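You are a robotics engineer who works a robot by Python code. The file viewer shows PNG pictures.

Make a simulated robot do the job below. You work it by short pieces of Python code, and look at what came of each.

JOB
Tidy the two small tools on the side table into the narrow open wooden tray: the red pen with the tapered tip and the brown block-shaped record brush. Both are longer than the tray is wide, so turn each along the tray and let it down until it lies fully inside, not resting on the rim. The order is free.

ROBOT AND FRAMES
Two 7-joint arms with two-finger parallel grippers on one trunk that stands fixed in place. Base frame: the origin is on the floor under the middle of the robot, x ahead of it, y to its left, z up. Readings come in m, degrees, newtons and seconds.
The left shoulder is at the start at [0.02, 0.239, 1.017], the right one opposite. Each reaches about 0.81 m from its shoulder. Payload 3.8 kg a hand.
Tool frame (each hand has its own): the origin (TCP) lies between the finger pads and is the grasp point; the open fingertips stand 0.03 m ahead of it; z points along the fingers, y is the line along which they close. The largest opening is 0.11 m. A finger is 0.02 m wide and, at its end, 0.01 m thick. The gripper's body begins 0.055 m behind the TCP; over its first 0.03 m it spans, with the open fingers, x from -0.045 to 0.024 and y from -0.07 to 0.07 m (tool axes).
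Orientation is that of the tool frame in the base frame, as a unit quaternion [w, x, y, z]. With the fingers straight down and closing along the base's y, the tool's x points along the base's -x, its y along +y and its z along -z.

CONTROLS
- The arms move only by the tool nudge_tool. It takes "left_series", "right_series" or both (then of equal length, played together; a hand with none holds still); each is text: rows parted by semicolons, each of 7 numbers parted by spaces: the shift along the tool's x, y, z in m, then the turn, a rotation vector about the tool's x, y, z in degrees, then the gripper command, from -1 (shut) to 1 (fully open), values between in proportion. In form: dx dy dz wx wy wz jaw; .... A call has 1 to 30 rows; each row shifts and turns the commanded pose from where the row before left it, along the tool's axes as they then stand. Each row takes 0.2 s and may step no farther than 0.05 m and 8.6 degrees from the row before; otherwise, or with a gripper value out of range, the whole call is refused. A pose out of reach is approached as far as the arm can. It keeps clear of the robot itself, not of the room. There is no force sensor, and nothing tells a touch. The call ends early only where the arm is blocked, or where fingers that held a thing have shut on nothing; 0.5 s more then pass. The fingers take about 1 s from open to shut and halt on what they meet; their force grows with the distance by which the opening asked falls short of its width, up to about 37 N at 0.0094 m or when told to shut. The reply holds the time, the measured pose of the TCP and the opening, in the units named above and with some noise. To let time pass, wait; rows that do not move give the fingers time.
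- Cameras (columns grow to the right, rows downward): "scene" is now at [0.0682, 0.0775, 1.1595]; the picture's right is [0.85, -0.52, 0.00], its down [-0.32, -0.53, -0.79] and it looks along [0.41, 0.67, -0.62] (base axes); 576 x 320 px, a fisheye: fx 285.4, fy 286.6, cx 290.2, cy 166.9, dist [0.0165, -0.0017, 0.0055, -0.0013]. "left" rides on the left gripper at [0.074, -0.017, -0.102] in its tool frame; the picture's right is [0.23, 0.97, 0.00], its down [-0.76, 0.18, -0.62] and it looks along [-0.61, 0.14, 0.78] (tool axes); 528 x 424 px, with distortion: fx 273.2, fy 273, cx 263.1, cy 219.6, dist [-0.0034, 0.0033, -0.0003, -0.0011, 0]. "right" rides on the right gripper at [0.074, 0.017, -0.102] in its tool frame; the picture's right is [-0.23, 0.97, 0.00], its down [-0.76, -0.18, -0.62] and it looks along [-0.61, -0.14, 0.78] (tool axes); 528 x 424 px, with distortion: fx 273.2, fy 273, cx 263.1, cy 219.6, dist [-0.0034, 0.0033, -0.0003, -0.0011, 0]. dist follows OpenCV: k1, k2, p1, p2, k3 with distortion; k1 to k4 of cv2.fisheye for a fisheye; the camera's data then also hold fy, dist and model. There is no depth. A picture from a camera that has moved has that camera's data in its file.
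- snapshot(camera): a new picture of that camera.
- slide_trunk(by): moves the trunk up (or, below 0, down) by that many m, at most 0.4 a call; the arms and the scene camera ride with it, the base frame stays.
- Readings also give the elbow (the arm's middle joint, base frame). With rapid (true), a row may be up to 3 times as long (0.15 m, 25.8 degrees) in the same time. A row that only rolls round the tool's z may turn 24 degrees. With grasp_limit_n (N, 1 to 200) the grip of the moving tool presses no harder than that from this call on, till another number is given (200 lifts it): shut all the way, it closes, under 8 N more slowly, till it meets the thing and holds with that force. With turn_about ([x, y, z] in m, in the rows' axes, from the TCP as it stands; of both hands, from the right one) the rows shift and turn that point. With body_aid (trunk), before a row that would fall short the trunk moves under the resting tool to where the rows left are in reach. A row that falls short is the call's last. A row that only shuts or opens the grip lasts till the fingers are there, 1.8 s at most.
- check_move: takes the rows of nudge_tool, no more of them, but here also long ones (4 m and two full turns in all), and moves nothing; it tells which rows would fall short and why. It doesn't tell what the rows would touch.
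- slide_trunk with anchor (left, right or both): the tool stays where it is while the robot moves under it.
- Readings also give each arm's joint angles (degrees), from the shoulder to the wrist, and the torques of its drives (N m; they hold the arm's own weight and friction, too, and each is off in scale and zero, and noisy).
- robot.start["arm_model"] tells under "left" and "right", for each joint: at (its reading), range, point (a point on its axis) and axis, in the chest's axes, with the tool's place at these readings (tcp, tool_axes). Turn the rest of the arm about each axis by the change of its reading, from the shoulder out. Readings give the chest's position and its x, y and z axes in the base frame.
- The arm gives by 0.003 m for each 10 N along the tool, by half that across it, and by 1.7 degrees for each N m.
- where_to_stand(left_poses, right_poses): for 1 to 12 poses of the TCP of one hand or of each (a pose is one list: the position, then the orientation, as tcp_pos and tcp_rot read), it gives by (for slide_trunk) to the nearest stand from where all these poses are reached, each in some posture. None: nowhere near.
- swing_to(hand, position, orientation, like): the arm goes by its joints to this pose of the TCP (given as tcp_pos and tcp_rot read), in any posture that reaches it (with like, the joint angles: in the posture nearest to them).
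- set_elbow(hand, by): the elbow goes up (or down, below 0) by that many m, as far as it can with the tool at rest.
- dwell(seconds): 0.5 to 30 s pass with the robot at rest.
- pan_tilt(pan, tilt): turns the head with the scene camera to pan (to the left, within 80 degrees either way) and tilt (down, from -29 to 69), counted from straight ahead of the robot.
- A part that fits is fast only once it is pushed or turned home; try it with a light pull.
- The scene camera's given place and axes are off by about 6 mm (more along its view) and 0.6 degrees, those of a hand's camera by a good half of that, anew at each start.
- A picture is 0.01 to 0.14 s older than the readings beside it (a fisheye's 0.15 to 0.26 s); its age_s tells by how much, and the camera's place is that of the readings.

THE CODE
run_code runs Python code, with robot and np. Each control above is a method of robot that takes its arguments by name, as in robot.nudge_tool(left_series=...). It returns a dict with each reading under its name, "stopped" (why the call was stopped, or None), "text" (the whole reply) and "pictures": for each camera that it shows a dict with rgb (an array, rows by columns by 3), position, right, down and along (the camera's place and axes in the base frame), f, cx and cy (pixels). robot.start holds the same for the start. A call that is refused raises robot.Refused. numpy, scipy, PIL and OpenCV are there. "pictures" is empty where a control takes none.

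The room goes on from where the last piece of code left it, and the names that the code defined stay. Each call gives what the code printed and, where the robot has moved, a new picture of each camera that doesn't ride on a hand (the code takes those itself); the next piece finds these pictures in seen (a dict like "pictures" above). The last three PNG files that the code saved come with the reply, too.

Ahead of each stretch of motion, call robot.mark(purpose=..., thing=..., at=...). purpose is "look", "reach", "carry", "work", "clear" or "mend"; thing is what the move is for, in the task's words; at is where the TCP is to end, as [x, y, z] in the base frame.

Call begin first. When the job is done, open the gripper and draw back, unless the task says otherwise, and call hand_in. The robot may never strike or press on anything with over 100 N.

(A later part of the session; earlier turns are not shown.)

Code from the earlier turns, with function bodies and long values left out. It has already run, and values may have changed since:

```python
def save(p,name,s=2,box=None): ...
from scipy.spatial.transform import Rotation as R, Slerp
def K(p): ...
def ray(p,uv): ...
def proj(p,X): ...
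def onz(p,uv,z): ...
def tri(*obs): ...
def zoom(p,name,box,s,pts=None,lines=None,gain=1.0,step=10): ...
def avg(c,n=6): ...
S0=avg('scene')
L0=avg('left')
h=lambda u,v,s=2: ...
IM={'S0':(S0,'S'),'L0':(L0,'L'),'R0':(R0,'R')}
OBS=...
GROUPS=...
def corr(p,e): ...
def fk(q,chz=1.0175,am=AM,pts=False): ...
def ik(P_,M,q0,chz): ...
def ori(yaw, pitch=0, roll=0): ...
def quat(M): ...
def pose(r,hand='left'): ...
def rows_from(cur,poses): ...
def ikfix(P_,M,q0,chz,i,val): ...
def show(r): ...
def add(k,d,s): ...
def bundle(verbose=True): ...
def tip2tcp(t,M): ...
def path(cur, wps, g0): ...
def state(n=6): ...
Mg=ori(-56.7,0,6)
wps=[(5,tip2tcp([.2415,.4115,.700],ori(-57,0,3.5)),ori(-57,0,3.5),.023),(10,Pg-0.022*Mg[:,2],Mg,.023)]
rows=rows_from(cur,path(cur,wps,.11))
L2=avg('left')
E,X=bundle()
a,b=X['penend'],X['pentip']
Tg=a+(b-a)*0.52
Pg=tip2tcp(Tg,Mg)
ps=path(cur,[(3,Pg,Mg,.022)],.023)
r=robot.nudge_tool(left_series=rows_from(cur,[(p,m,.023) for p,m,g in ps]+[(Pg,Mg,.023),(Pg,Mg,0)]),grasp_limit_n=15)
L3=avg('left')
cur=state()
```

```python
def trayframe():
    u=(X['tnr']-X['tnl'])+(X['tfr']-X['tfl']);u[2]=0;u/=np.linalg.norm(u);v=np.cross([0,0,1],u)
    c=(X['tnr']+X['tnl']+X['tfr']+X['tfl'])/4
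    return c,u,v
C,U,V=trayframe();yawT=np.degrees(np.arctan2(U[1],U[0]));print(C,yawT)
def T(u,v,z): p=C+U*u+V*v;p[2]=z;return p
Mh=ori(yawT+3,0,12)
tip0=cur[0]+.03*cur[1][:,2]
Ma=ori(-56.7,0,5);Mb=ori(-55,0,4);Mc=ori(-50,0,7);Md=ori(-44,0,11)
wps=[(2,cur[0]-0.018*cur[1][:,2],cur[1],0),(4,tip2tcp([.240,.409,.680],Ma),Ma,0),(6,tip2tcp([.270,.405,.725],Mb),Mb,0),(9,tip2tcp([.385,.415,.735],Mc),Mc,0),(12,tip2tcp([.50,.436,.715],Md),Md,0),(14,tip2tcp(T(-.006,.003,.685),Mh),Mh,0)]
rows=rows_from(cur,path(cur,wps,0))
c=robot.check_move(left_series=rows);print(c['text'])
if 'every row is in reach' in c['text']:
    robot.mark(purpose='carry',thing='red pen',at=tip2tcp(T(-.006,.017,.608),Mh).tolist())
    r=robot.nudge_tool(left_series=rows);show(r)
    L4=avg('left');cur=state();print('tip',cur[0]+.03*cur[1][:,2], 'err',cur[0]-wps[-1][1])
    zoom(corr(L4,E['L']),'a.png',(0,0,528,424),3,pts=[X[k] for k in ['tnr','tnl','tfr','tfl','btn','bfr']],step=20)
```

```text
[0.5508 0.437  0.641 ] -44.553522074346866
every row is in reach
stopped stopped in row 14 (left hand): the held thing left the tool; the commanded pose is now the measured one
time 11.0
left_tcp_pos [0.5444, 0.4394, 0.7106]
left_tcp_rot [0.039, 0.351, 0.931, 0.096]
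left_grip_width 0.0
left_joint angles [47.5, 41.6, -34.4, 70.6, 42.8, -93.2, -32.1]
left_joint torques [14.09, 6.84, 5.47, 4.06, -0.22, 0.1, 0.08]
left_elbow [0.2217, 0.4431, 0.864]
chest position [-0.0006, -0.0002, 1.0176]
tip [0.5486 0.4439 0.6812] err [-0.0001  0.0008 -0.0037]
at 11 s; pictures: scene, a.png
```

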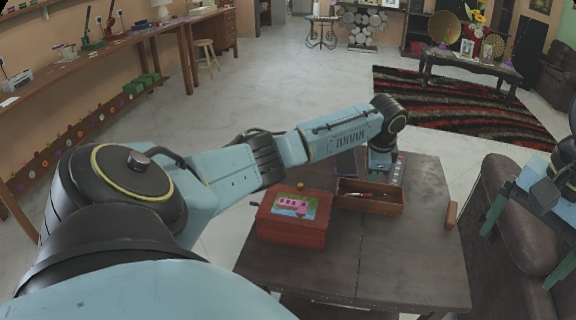

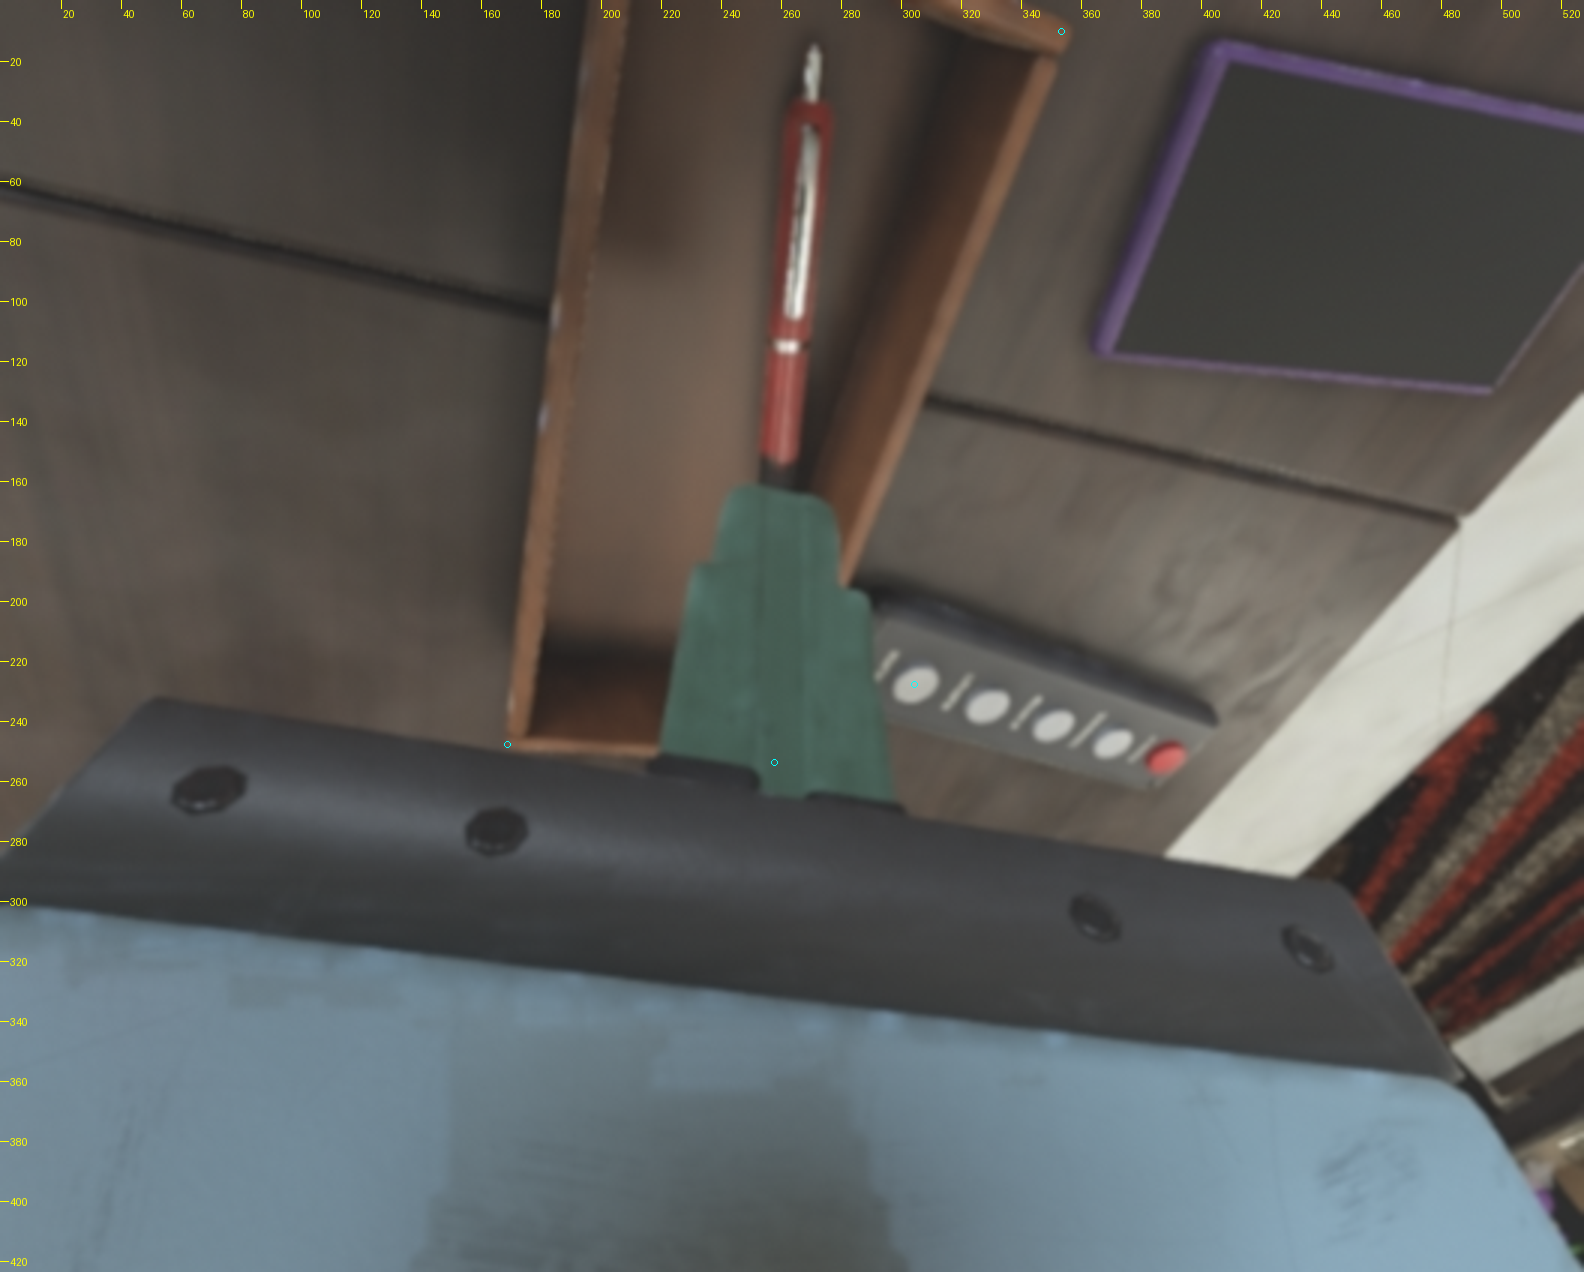

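```python
S4=avg('scene');IM['L4']=(L4,'L');IM['S4']=(S4,'S')
add('L4',{'btn':(916,684),'btn2':(988,707),'btn3':(1053,726),'T_sf':(1458,523)},3)
E,X=bundle(False);C,U,V=trayframe();print(E['L'],C,X['T_nr'])
L4c=corr(L4,E['L']);S4c=corr(S4,E['S'])
def uv_(p): return np.array([(p-C)@U,(p-C)@V,p[2]])
for n,q in [('end',(814,44)),('ring',(789,346)),('red',(779,462))]: print(n,uv_(onz(L4c,h(*q,3),.608)))
for n,q in [('near out',(587,0)),('near in',(626,0)),('near out',(509,735)),('near in',(529,737)),('far out',(1058,65)),('far in',(1036,55)),('far out',(852,580)),('far in',(840,575)),('corner',(1072,36)),('end out',(600,754))]: print(n,uv_(onz(L4c,h(*q,3),C[2])))
zoom(S4c,'a.png',(320,140,470,250),10,gain=1.6,pts=[X[k] for k in ['tnr','tnl','tfr','tfl']])
zoom(L4c,'b.png',(150,0,380,270),5,gain=2)
```

```text
[ 0.0031  0.0003 -0.0022  0.0049 -0.003  -0.0063] [0.5508 0.4374 0.6413] [0.5296 0.04   0.5968]
end [-0.0788  0.0043  0.608 ]
ring [-0.0195  0.0166  0.608 ]
red [0.0114 0.0229 0.608 ]
near out [-0.0743 -0.0402  0.6413]
near in [-0.076  -0.0344  0.6413]
near out [ 0.0896 -0.0395  0.6413]
near in [ 0.0899 -0.0342  0.6413]
far out [-0.0885  0.0406  0.6413]
far in [-0.0887  0.0358  0.6413]
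far out [0.0249 0.0405 0.6413]
far in [0.0239 0.0367 0.6413]
corner [-0.093   0.041   0.6413]
end out [ 0.0951 -0.0141  0.6413]
at 11 s; pictures: a.png, b.png
```

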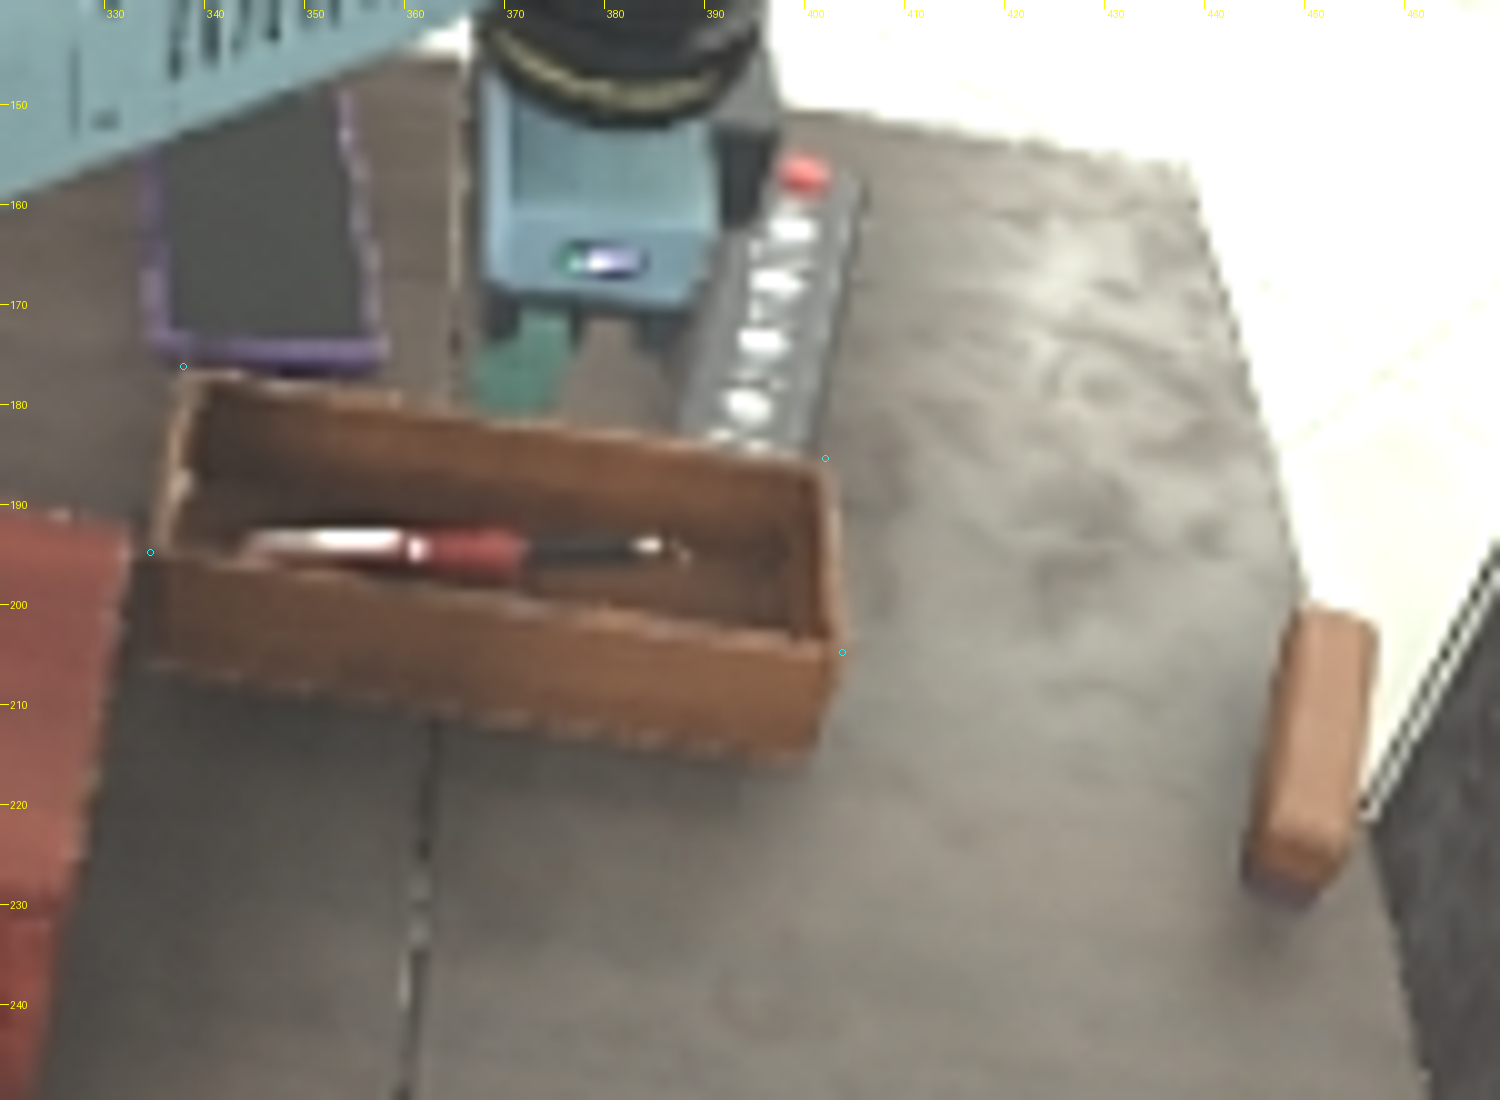

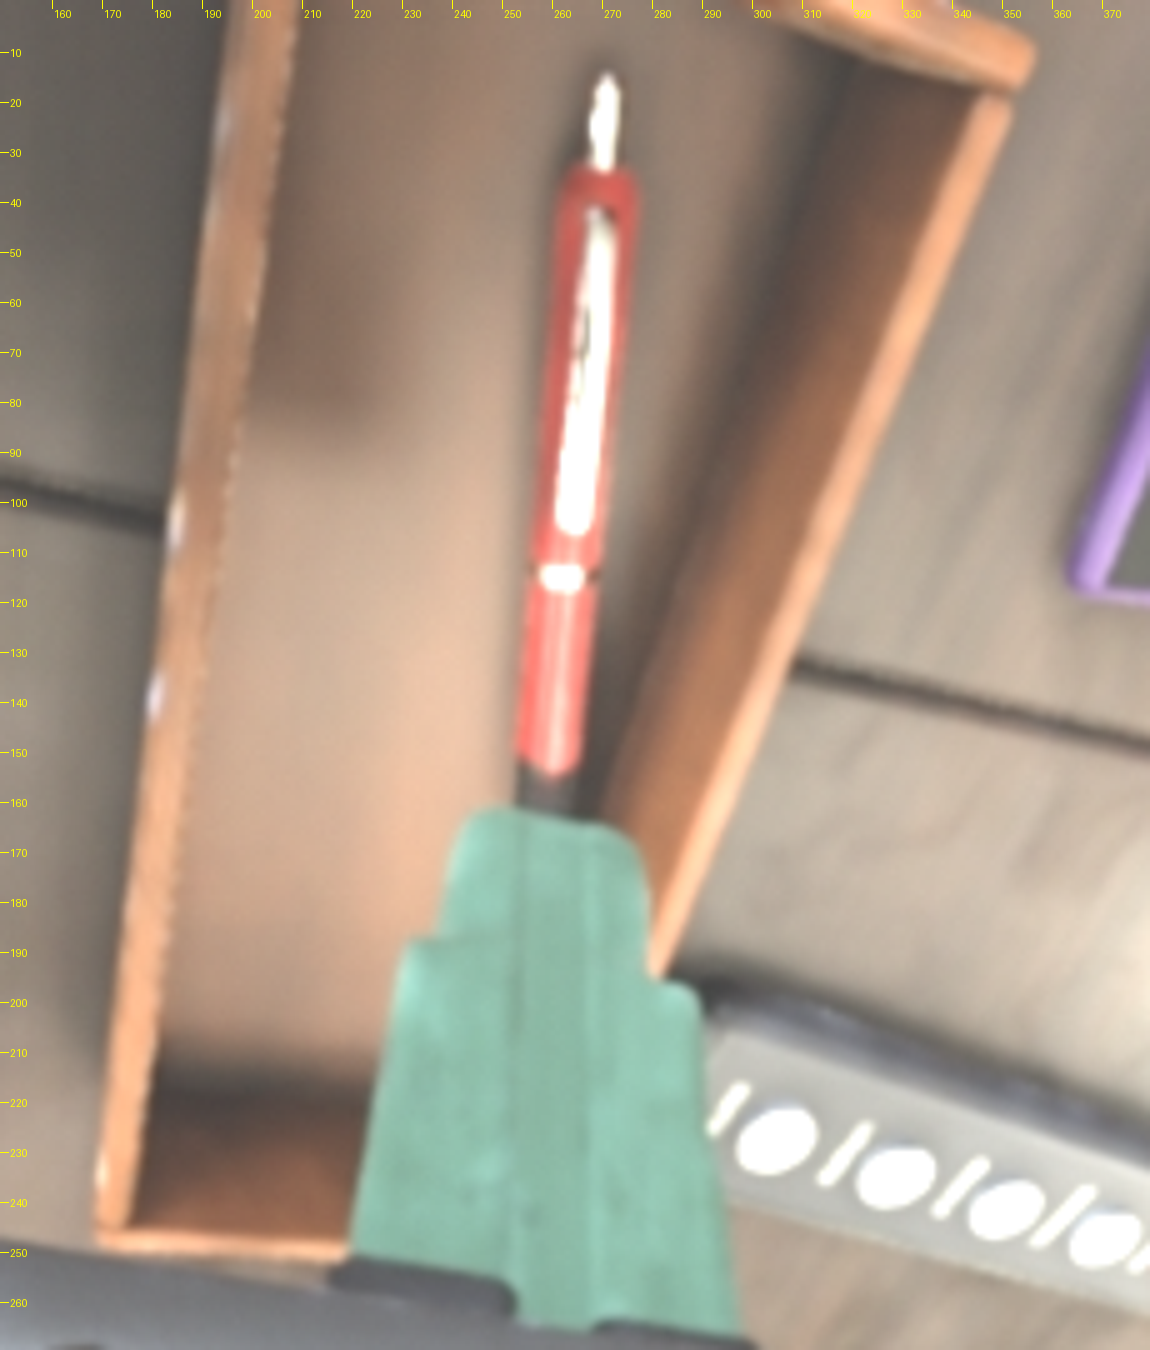

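```python
print('pen tip',uv_(onz(S4c,(387,194.4),.608)),'ring',tri((S4c,(361.2,194.3)),(L4c,h(789,346,3))),'red',tri((S4c,(372,194.7)),(L4c,h(779,462,3))))
Sc=corr(S0,E['S']);zb=(X['br_nr'][2]+X['br_nl'][2])/2
B=np.array([onz(Sc,uv,zb) for uv in [(446.3,222),(454,224),(457.6,202),(450,199.7)]]);Bc=B.mean(0);d=B[2]+B[3]-B[0]-B[1];yawB=np.degrees(np.arctan2(d[1],d[0]));print(B,Bc,yawB,np.linalg.norm(d)/2)
def follow(q,P0,M0,P1,M1,c0,c1,n=25):
    q=np.array(q,float);sl=Slerp([0,1],R.from_matrix([M0,M1]))
    for t in np.linspace(0,1,n+1)[1:]:
        Pt=P0+(P1-P0)*t;Mt=sl(t).as_matrix();ch=c0+(c1-c0)*t
        for it in range(3):
            f=lambda q:np.r_[fk(q,ch)[0]-Pt,R.from_matrix(fk(q,ch)[1]@Mt.T).as_rotvec()*.2]
            e=f(q);J=np.array([(f(q+np.eye(7)[i]*.01)-e)/.01 for i in range(7)]).T
            q=q-J.T@np.linalg.solve(J@J.T+1e-8*np.eye(6),e)
    return q,np.linalg.norm(f(q))
qn=r['left_joint angles']
for dz,pt in [(-.11,30),(-.07,33),(-.05,35),(0,40)]:
    ch=1.0175+dz
    q,e=follow(qn,*cur,*cur,1.0175,ch,5);print(dz,pt,'after slide',fk(q,ch,pts=True)[2][3])
    Mb_=ori(yawB,pt);Pb=tip2tcp([Bc[0]+.004,Bc[1]+.002,.616],Mb_)
    q,e=follow(q,*cur,Pb,Mb_,ch,ch);print('  brush',q.round(0),round(e,4),fk(q,ch,pts=True)[2][3])
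    Mt_=ori(yawT+3,pt);Pt_=tip2tcp(T(.036,-.004,.621),Mt_)
    q,e=follow(q,Pb,Mb_,Pt_,Mt_,ch,ch);print('  tray',q.round(0),round(e,4),fk(q,ch,pts=True)[2][3:6].ravel(),'cam',uv_(Pt_+Mt_@[.074,-.017,-.102]))
```

```text
pen tip [0.0565 0.0299 0.608 ] ring (array([0.5491, 0.4631, 0.6059]), [0.0003, 0.0003]) red (array([0.5767, 0.4456, 0.6042]), [0.0003, 0.0003])
[[0.6598 0.2366 0.6253]
 [0.6732 0.2178 0.6253]
 [0.7587 0.2608 0.6253]
 [0.7454 0.2817 0.6253]] [0.7093 0.2492 0.6253] 27.257599372516523 0.09622970905077365
-0.11 30 after slide [0.239  0.4494 0.7956]
  brush [ 65.   6. -33.  38.  12. -75.  43.] 0.0 [0.3225 0.2592 0.7939]
  tray [ 42.  44. -19.  71.  67. -83. -41.] 0.0 [0.1997 0.4573 0.7502 0.2966 0.4801 0.7566 0.4913 0.4823 0.8115] cam [-0.0931 -0.0276  0.6983]
-0.07 33 after slide [0.2313 0.4481 0.8195]
  brush [ 61.   6. -33.  37.   8. -68.  46.] 0.0 [0.3139 0.2554 0.8127]
  tray [ 38.  45. -20.  69.  70. -75. -44.] 0.0 [0.1878 0.458  0.7784 0.2843 0.4828 0.7737 0.484  0.4888 0.8055] cam [-0.0969 -0.0278  0.6914]
-0.05 35 after slide [0.228  0.4466 0.832 ]
  brush [ 59.   5. -33.  36.   6. -64.  47.] 0.0 [0.3091 0.2525 0.8225]
  tray [ 36.  45. -21.  67.  73. -70. -47.] 0.0 [0.1823 0.4581 0.7933 0.278  0.4843 0.7825 0.4792 0.493  0.8012] cam [-0.0993 -0.0279  0.6867]
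0 40 after slide [0.2219 0.4405 0.8648]
  brush [ 56.   3. -33.  28.  -3. -52.  53.] 0.0 [0.3025 0.2369 0.8593]
  tray [ 34.  44. -26.  59.  83. -60. -57.] 0.0 [0.176  0.4545 0.8333 0.267  0.4853 0.8064 0.4678 0.5031 0.7895] cam [-0.1045 -0.0281  0.6746]
at 11 s; pictures: none, as the robot has not moved
```

```python
Mg=ori(yawB,35);Pg=tip2tcp([Bc[0]+.004,Bc[1]+.002,.614],Mg)
Ppre=Pg-0.06*Mg[:,2]+[0,0,.01]
cur=state()
Mm=Slerp([0,1],R.from_matrix([cur[1],Mg]))(.5).as_matrix()
Pe=Ppre+[0,0,.05];Pm=(cur[0]+Pe)/2;Pm[2]=Pe[2]-.003
wps=[(6,Pm,Mm,.05),(12,Pe,Mg,.05)]
rows=rows_from(cur,path(cur,wps,0))
c=robot.check_move(left_series=rows);print(c['text'])
if 'every row is in reach' in c['text']:
    robot.mark(purpose='reach',thing='record brush',at=Pg.tolist())
    r=robot.nudge_tool(left_series=rows);show(r)
    if not r['stopped']:
        L5=avg('left')
        r=robot.slide_trunk(by=-0.05);show(r)
        L6=avg('left');cur=state()
        zoom(corr(L5,E['L']),'a.png',(140,0,380,260),5,pts=B,step=20)
        zoom(corr(L6,E['L']),'b.png',(140,20,380,280),5,pts=B,step=20)
```

```text
every row is in reach
stopped None
time 13.9
left_tcp_pos [0.669, 0.2274, 0.7469]
left_tcp_rot [0.291, -0.222, 0.928, 0.072]
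left_grip_width 0.0498
left_joint angles [54.1, 9.3, -31.7, 59.9, 5.4, -81.9, 47.8]
left_joint torques [18.13, -0.49, 3.17, 5.39, -0.32, 0.37, -0.01]
left_elbow [0.2936, 0.2743, 0.8523]
chest position [-0.0006, -0.0001, 1.0176]
stopped None
time 15.1
left_tcp_pos [0.6685, 0.2284, 0.6979]
left_tcp_rot [0.291, -0.222, 0.928, 0.072]
left_grip_width 0.0498
left_joint angles [54.1, 9.6, -32.4, 60.2, 6.0, -82.0, 48.1]
left_joint torques [17.57, -0.49, 2.97, 5.18, -0.46, 0.41, 0.09]
left_elbow [0.2948, 0.277, 0.802]
chest position [-0.0007, -0.0002, 0.9684]
at 15 s; pictures: scene, a.png, b.png
```

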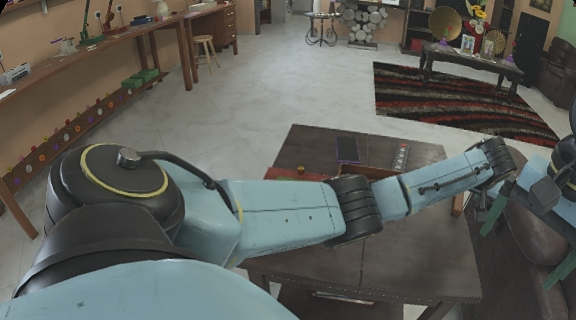

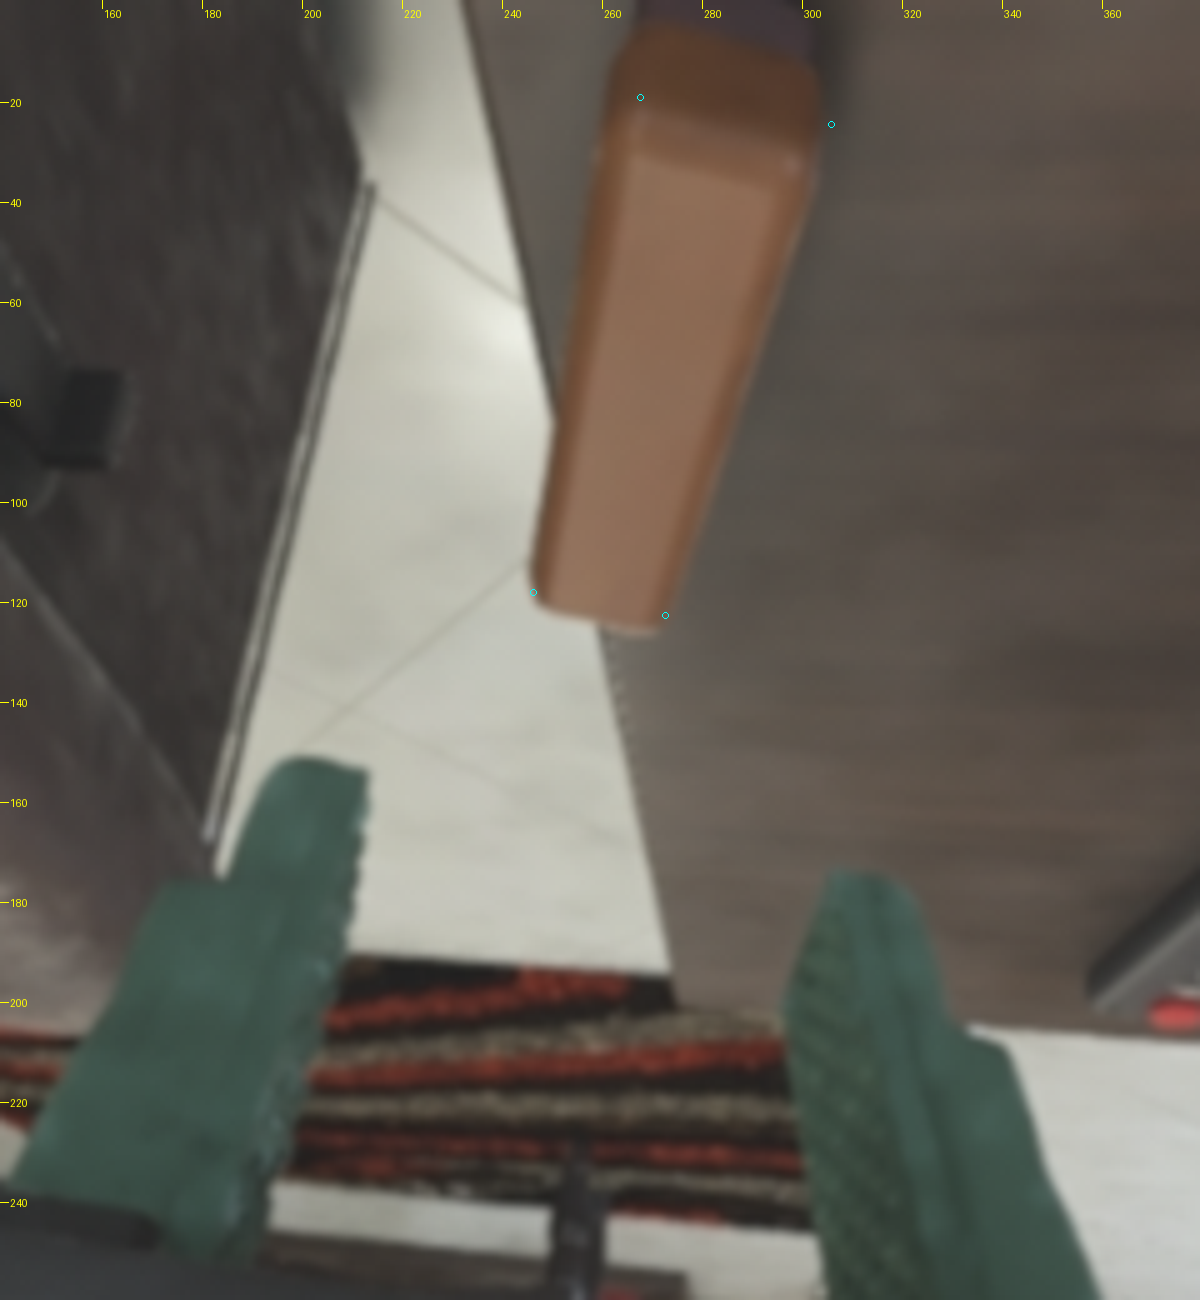

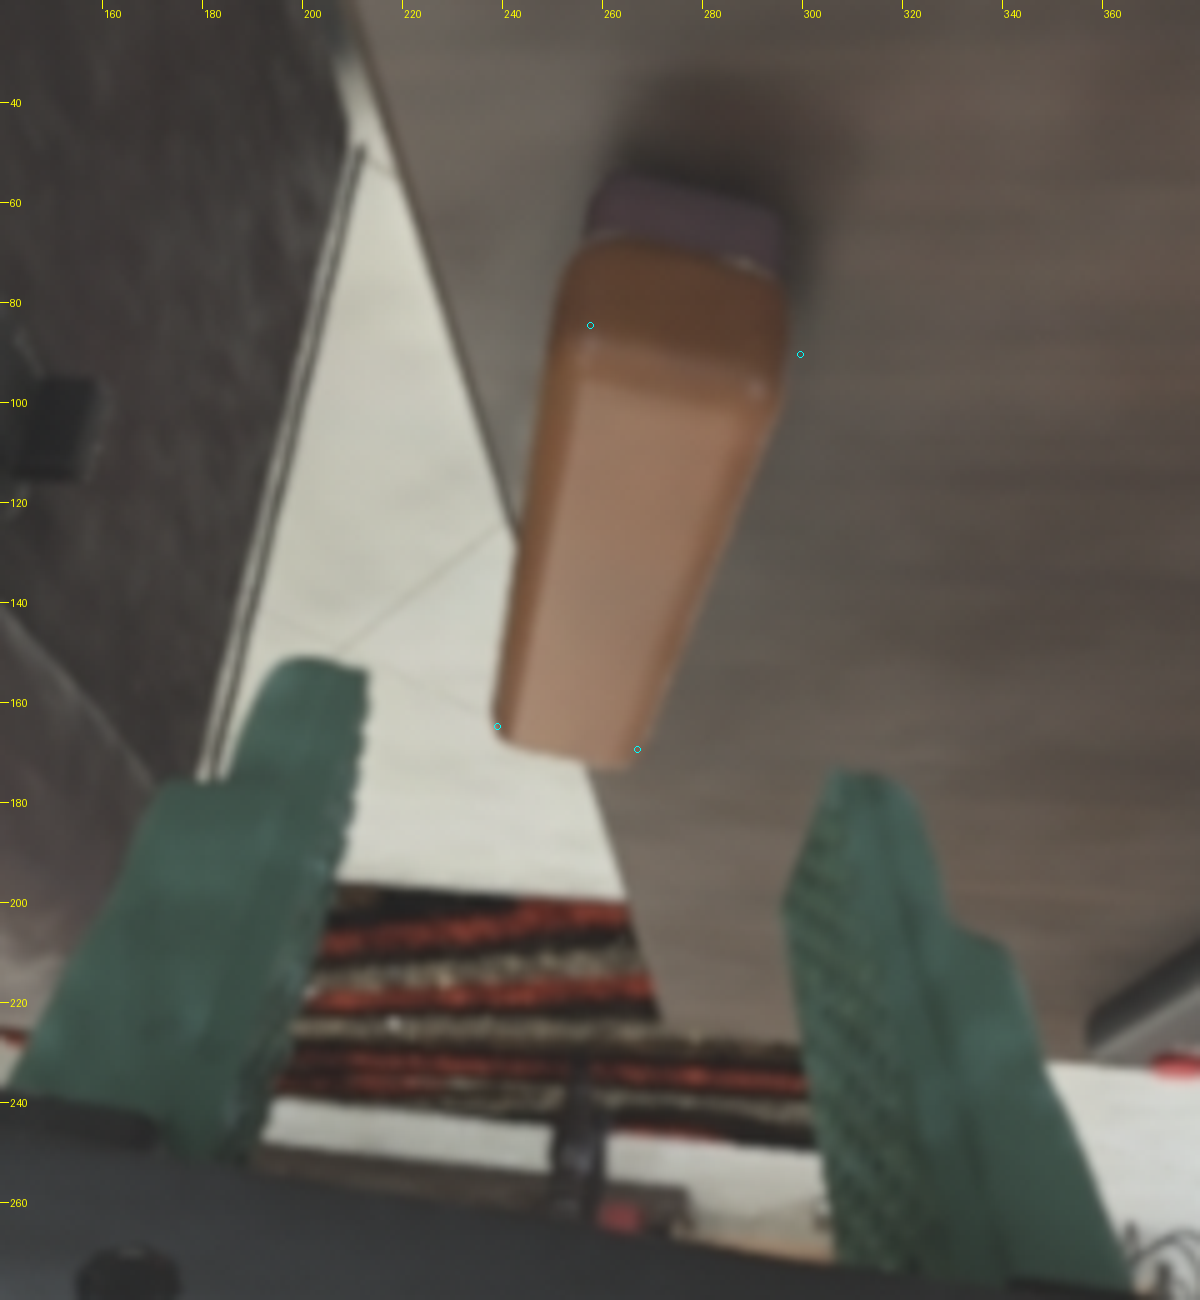

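```python
L5c=corr(L5,E['L']);L6c=corr(L6,E['L'])
pr=[((265.6,30),(256,96.2)),((295.2,36.6),(288.6,103.2)),((248.6,121.2),(241.6,168.6)),((269.6,126.6),(264,173.6)),((285,7.5),(275,69.3))]
for a,b in pr: print(tri((L5c,a),(L6c,b)))
print('far mid',tri((L5c,(259.5,124)),(L6c,(252.8,171.2)),(Sc,(454,200.6))))
print('near wood bottom',tri((L5c,(285,7.5)),(L6c,(275,69.3)),(Sc,(448.6,227.5))))
print('pad bottom',onz(L6c,(278,57),.598),tri((L6c,(278,57)),(Sc,(448,229.8))))
for z in (.626,.629):
    Q=np.array([onz(L6c,b,z) for a,b in pr[:4]]);d=Q[2]+Q[3]-Q[0]-Q[1];print(z,Q.mean(0),np.degrees(np.arctan2(d[1],d[0])),np.linalg.norm(d)/2)
def boxlines(c,yaw,l,w,z0,z1):
    a=np.array([np.cos(np.radians(yaw)),np.sin(np.radians(yaw)),0]);b=np.cross([0,0,1],a)
    cs=[np.array([c[0],c[1],0])+a*l/2*i+b*w/2*j for i,j in[(-1,-1),(1,-1),(1,1),(-1,1),(-1,-1)]]
    return [[p+[0,0,z] for p in cs] for z in(z0,z1)]+[[p+[0,0,z0],p+[0,0,z1]] for p in cs[:4]]
Ls=boxlines(Q.mean(0),28,.1,.027,.607,.629)
zoom(L6c,'a.png',(210,40,330,190),7,lines=Ls,gain=1.4);zoom(Sc,'b.png',(430,190,470,240),18,lines=Ls,gain=1.4);zoom(corr(L0,E['L']),'c.png',(130,205,190,260),14,lines=Ls,gain=1.4)
```

```text
(array([0.6757, 0.2191, 0.6306]), [0.0001, 0.0001])
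(array([0.6657, 0.2344, 0.6316]), [0.0002, 0.0002])
(array([0.7563, 0.2624, 0.6291]), [0.0001, 0.0001])
(array([0.7479, 0.2808, 0.6289]), [0.0001, 0.0001])
(array([0.6692, 0.2254, 0.6119]), [0.0006, 0.0006])
far mid (array([0.7488, 0.2699, 0.6306]), [0.0009, 0.0004, 0.0013])
near wood bottom (array([0.673 , 0.2275, 0.6052]), [0.001, 0.0016, 0.002])
pad bottom [0.6727 0.2278 0.598 ] (array([0.6691, 0.2247, 0.6007]), [0.0018, 0.0018])
0.626 [0.7163 0.2524 0.626 ] 28.610183856884575 0.09301051076936519
0.629 [0.7123 0.2499 0.629 ] 28.610183856884618 0.09054038041710773
at 15 s; pictures: a.png, b.png, c.png
```

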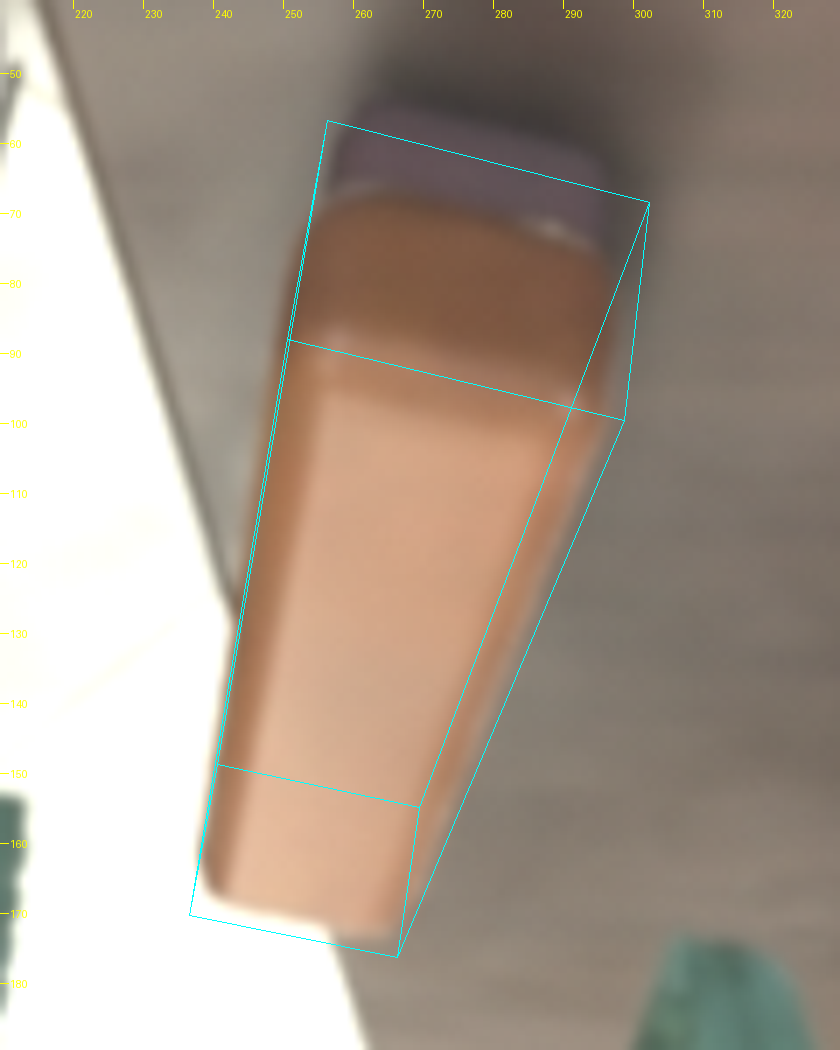

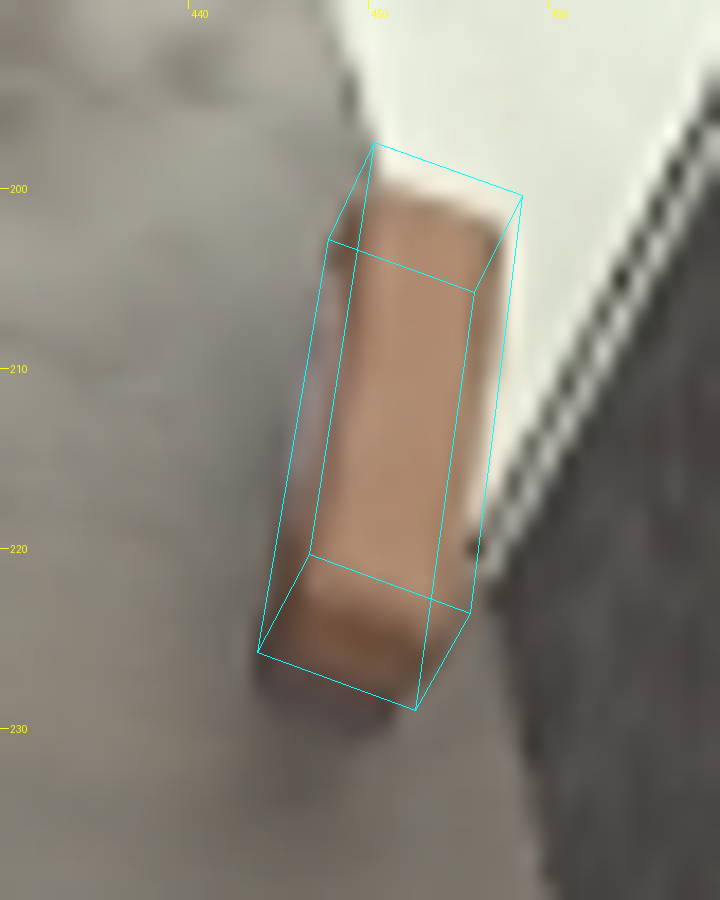

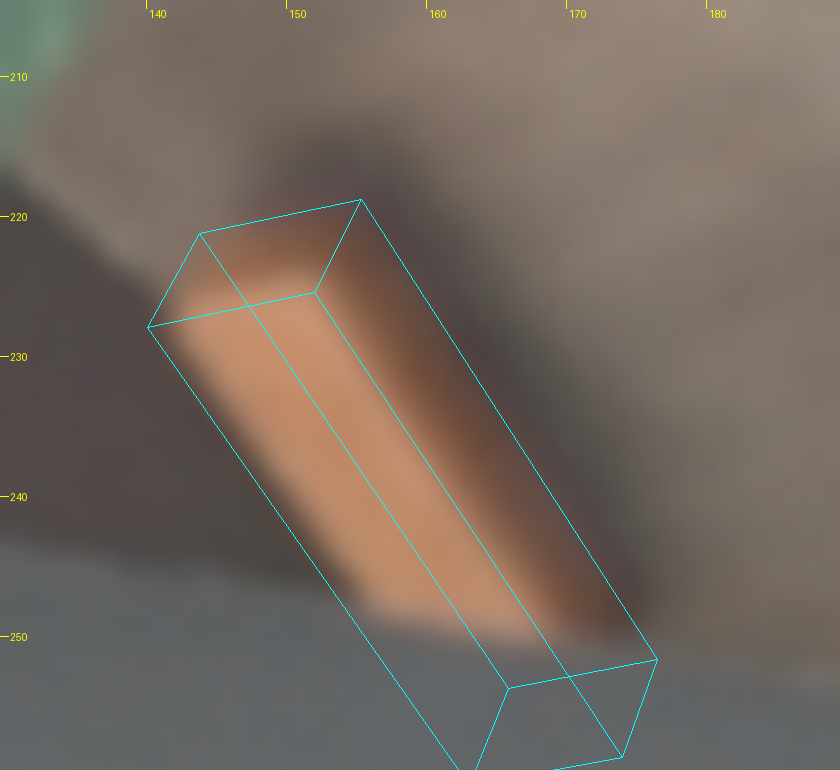

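```python
yawB=28.3;Bc=np.array([.7105,.248,0]);aB=np.array([np.cos(np.radians(yawB)),np.sin(np.radians(yawB)),0])
Mg=ori(yawB,35);Tg=Bc+aB*.004+[0,0,.6135];Pg=tip2tcp(Tg,Mg)
cur=state()
ps=path(cur,[(3,Pg-.025*Mg[:,2],Mg,.05),(6,Pg,Mg,.05)],.05)+[(Pg,Mg,0)]
rows=rows_from(cur,ps)
c=robot.check_move(left_series=rows);print(c['text'])
if 'every row is in reach' in c['text']:
    robot.mark(purpose='reach',thing='record brush',at=Pg.tolist())
    r=robot.nudge_tool(left_series=rows,grasp_limit_n=25);show(r)
    L7=avg('left');cur=state();print('tip',cur[0]+.03*cur[1][:,2], 'err',cur[0]-Pg,np.degrees(R.from_matrix(cur[1]@Mg.T).as_rotvec()))
    zoom(corr(L7,E['L']),'a.png',(140,20,380,290),4,lines=boxlines(Bc,yawB,.098,.026,.61,.63),step=20,gain=1.4)
```

```text
every row is in reach
stopped None
time 17.8
left_tcp_pos [0.6997, 0.241, 0.6367]
left_tcp_rot [0.293, -0.233, 0.924, 0.074]
left_grip_width 0.0273
left_joint angles [59.8, 4.0, -32.6, 33.7, 4.2, -63.5, 48.6]
left_joint torques [19.12, 0.09, 2.09, 5.36, -0.37, 0.37, -0.01]
left_elbow [0.3096, 0.2489, 0.8247]
chest position [-0.0007, -0.0002, 0.9683]
tip [0.7149 0.2492 0.6122] err [ 0.0008 -0.0007 -0.0014] [ 0.1012 -0.1621  0.0097]
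at 18 s; pictures: scene, a.png
```

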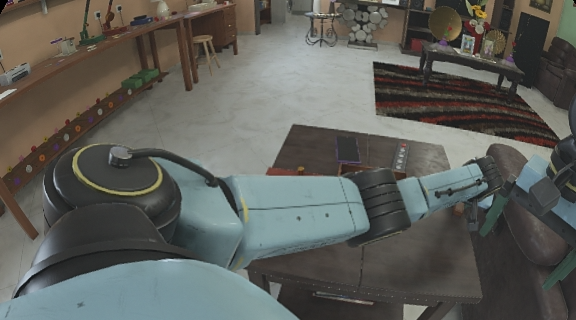

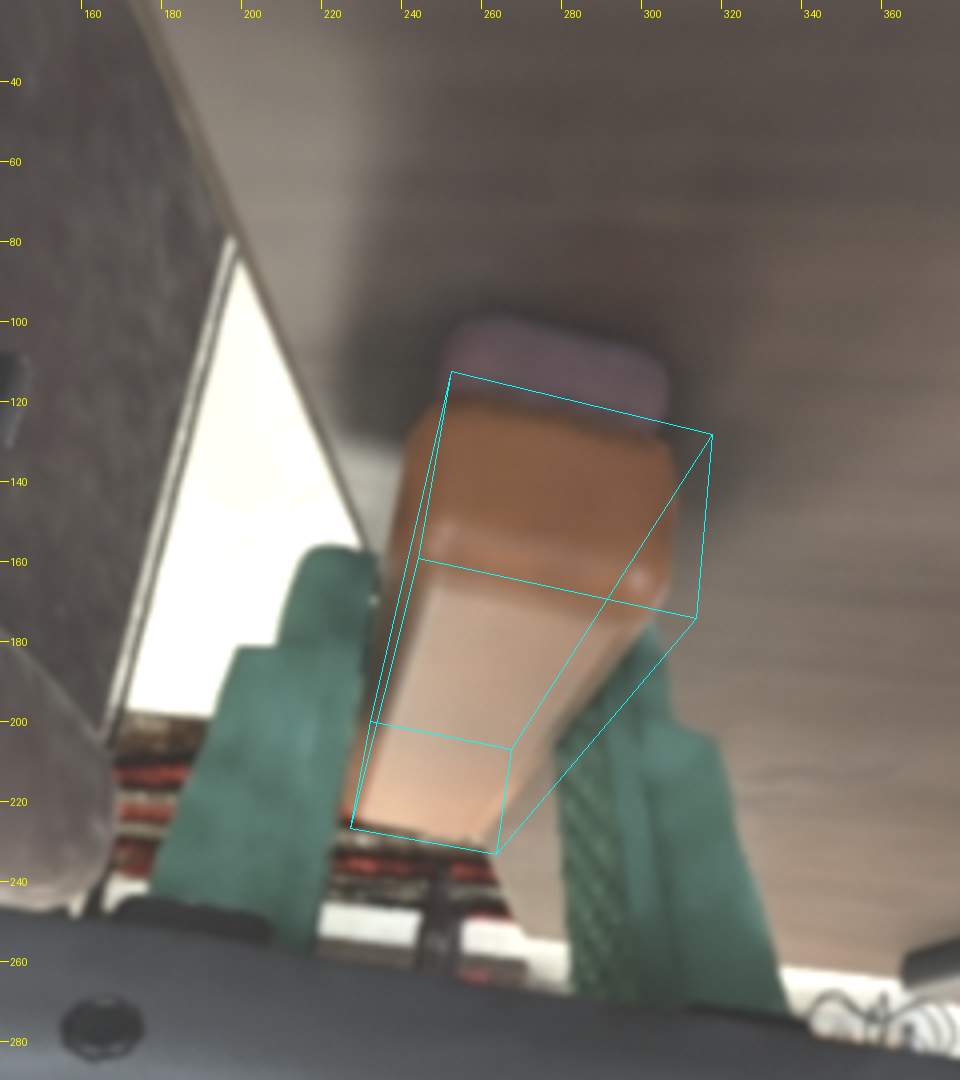

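```python
tipB=cur[0]+.03*cur[1][:,2]
Mh=ori(yawT+3,35)
def W(i,t,M): return (i,tip2tcp(t,M),M,0)
wps=[W(2,tipB+[-.003,-.001,.025],Mg),W(5,[.690,.270,.688],ori(17,35)),W(10,[.620,.355,.705],ori(-18,35)),W(15,T(.036,-.001,.672),Mh)]
ps=path(cur,wps,0);rows=rows_from(cur,ps)
q=r['left_joint angles'];pm=cur
for p,m,g in ps:
    q,e=follow(q,*pm,p,m,.9683,.9683,2);pm=(p,m)
print(q,fk(q,.9683,pts=True)[2][3:6])
c=robot.check_move(left_series=rows);print(c['text'])
if 'every row is in reach' in c['text']:
    robot.mark(purpose='carry',thing='record brush',at=tip2tcp(T(.036,-.001,.615),Mh).tolist())
    r=robot.nudge_tool(left_series=rows);show(r)
    L8=avg('left');S8=avg('scene');cur=state();print('tip',uv_(cur[0]+.03*cur[1][:,2]), 'err',cur[0]-wps[-1][1],np.degrees(R.from_matrix(cur[1]@Mh.T).as_rotvec()))
    Ls=boxlines(C,yawT,.178,.071,.602,.642)+boxlines(T(.031,-.0013,0),yawT+3,.098,.028,.602,.602)
    zoom(corr(L8,E['L']),'a.png',(120,0,400,280),4,lines=Ls,step=20,gain=1.4)
    zoom(corr(S8,E['S']),'b.png',(200,90,460,260),5,gain=1.4,step=20)
```

```text
[ 38.3538  44.1839 -15.2841  70.5897  69.6979 -78.6083 -44.1357] [[0.1892 0.4579 0.8004]
 [0.2853 0.4843 0.8033]
 [0.4813 0.4951 0.8522]]
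every row is in reach
stopped None
time 21.3
left_tcp_pos [0.5603, 0.4225, 0.6969]
left_tcp_rot [0.283, 0.337, 0.892, -0.109]
left_grip_width 0.0273
left_joint angles [37.9, 44.7, -15.4, 71.4, 70.4, -78.4, -43.5]
left_joint torques [12.86, 9.02, 5.38, 4.61, 0.35, 0.38, 0.04]
left_elbow [0.1863, 0.4595, 0.8]
chest position [-0.0007, -0.0001, 0.968]
tip [ 0.0345 -0.0032  0.6724] err [-0.0026 -0.0004  0.0003] [-0.3482 -0.0727  0.0931]
at 21 s; pictures: scene, a.png, b.png
```

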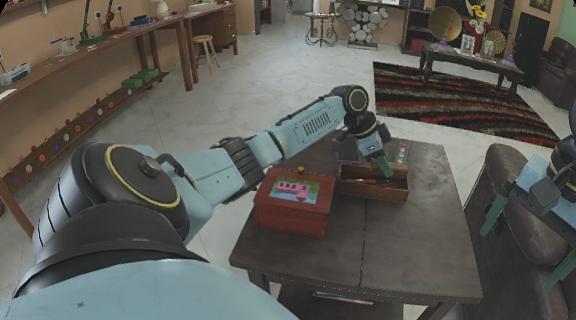

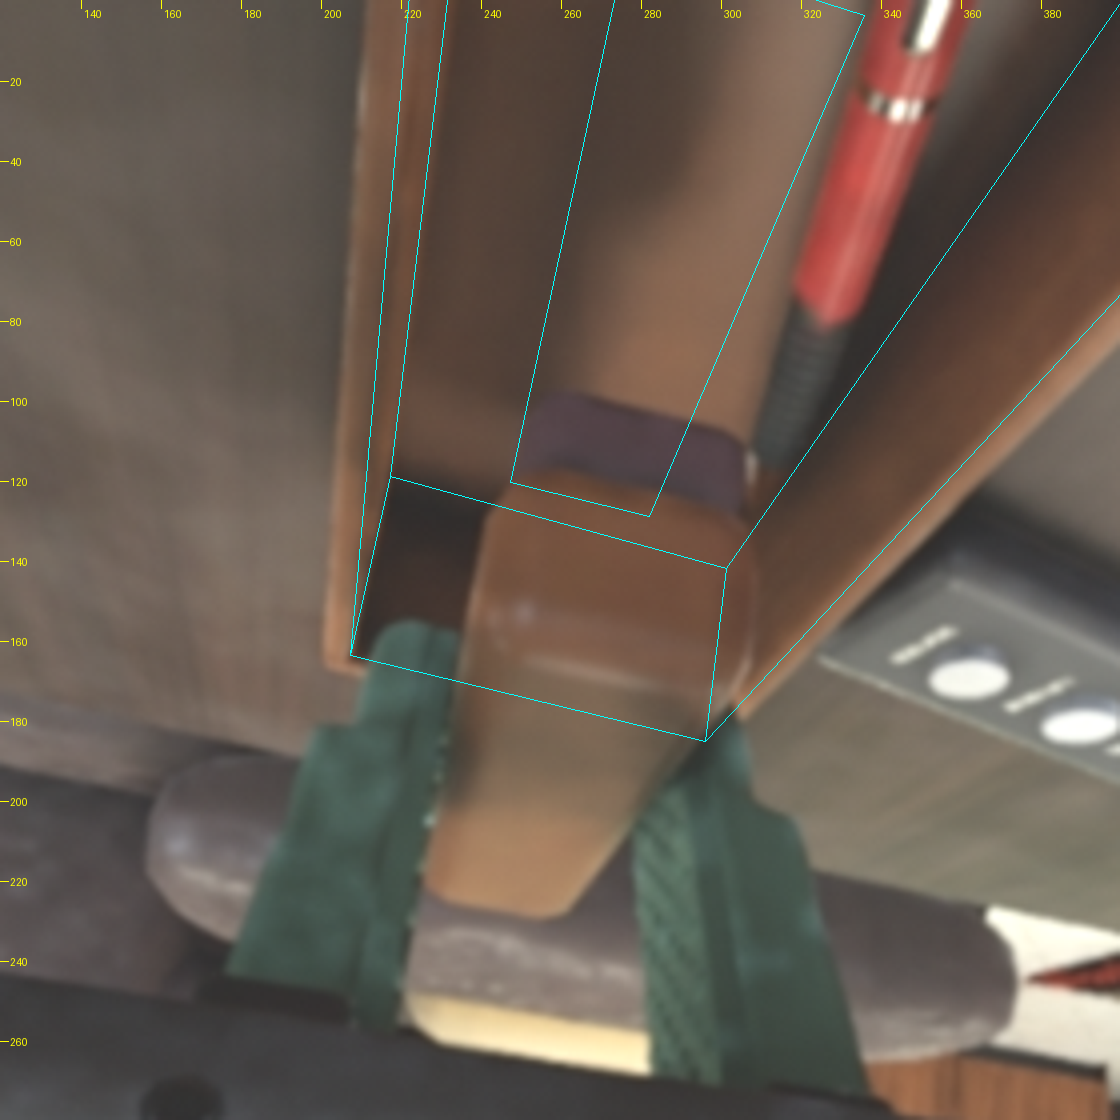

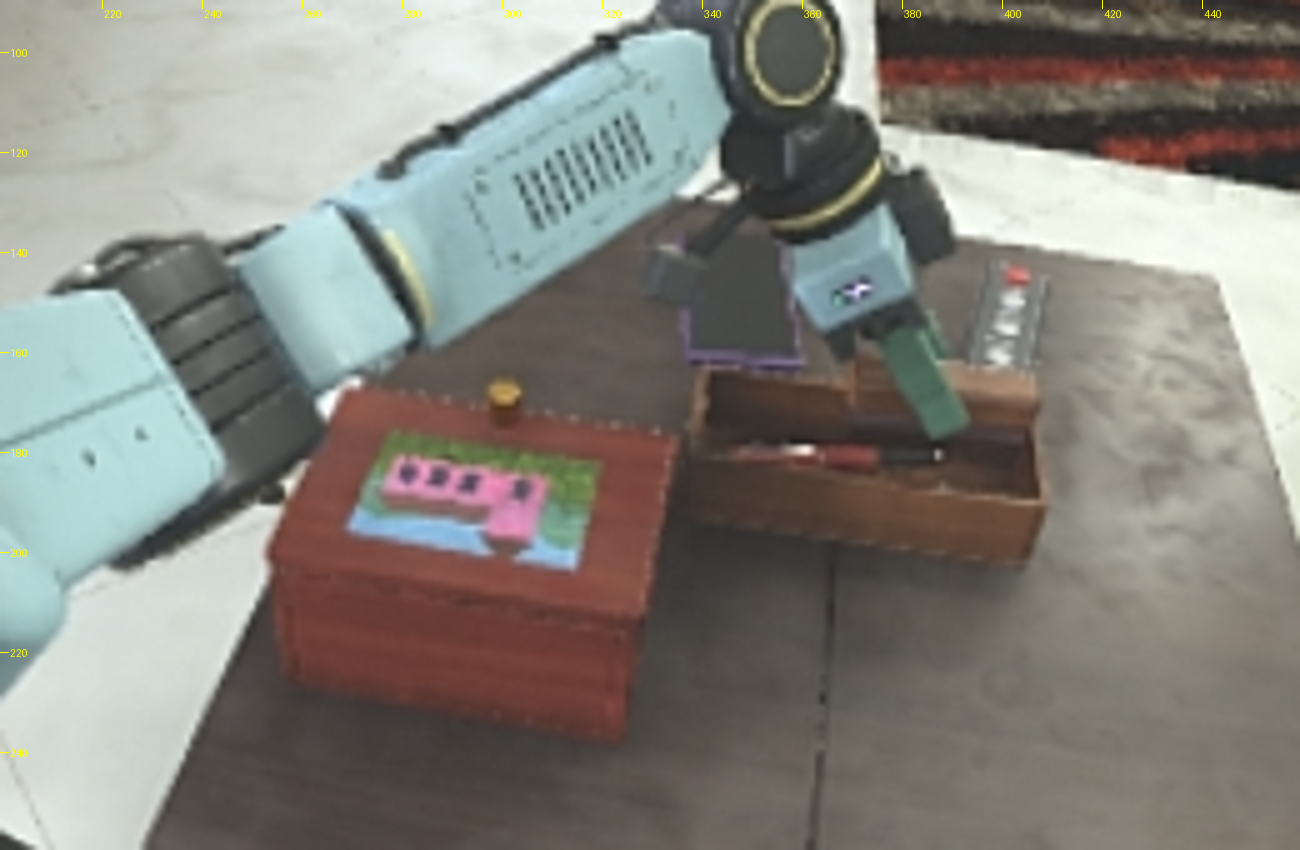

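```python
wps=[W(2,T(.035,-.0015,.652),Mh),W(5,T(.035,-.0015,.622),Mh),W(7,T(.035,-.0015,.6148),Mh)]
rows=rows_from(cur,path(cur,wps,0))
robot.mark(purpose='carry',thing='record brush',at=wps[-1][1].tolist())
r=robot.nudge_tool(left_series=rows);show(r)
L9=avg('left');S9=avg('scene');cur=state();print('tip',uv_(cur[0]+.03*cur[1][:,2]), 'err',cur[0]-wps[-1][1],np.degrees(R.from_matrix(cur[1]@Mh.T).as_rotvec()))
zoom(corr(L9,E['L']),'a.png',(120,0,440,300),4,lines=boxlines(C,yawT,.178,.071,.642,.642),step=20,gain=1.8)
zoom(corr(S9,E['S']),'b.png',(200,90,460,260),5,gain=1.4,step=20)
```

```text
stopped None
time 22.8
left_tcp_pos [0.5616, 0.4229, 0.6435]
left_tcp_rot [0.283, 0.338, 0.891, -0.105]
left_grip_width 0.0273
left_joint angles [35.5, 41.9, -16.0, 65.4, 69.3, -72.7, -49.2]
left_joint torques [10.86, 7.57, 3.6, 2.74, -0.11, 0.11, -0.05]
left_elbow [0.1852, 0.4486, 0.7848]
chest position [-0.0011, -0.0006, 0.9681]
tip [ 0.0351 -0.0018  0.619 ] err [-0.0003 -0.0004  0.0041] [ 0.0804 -0.2724  0.0811]
at 23 s; pictures: scene, a.png, b.png
```

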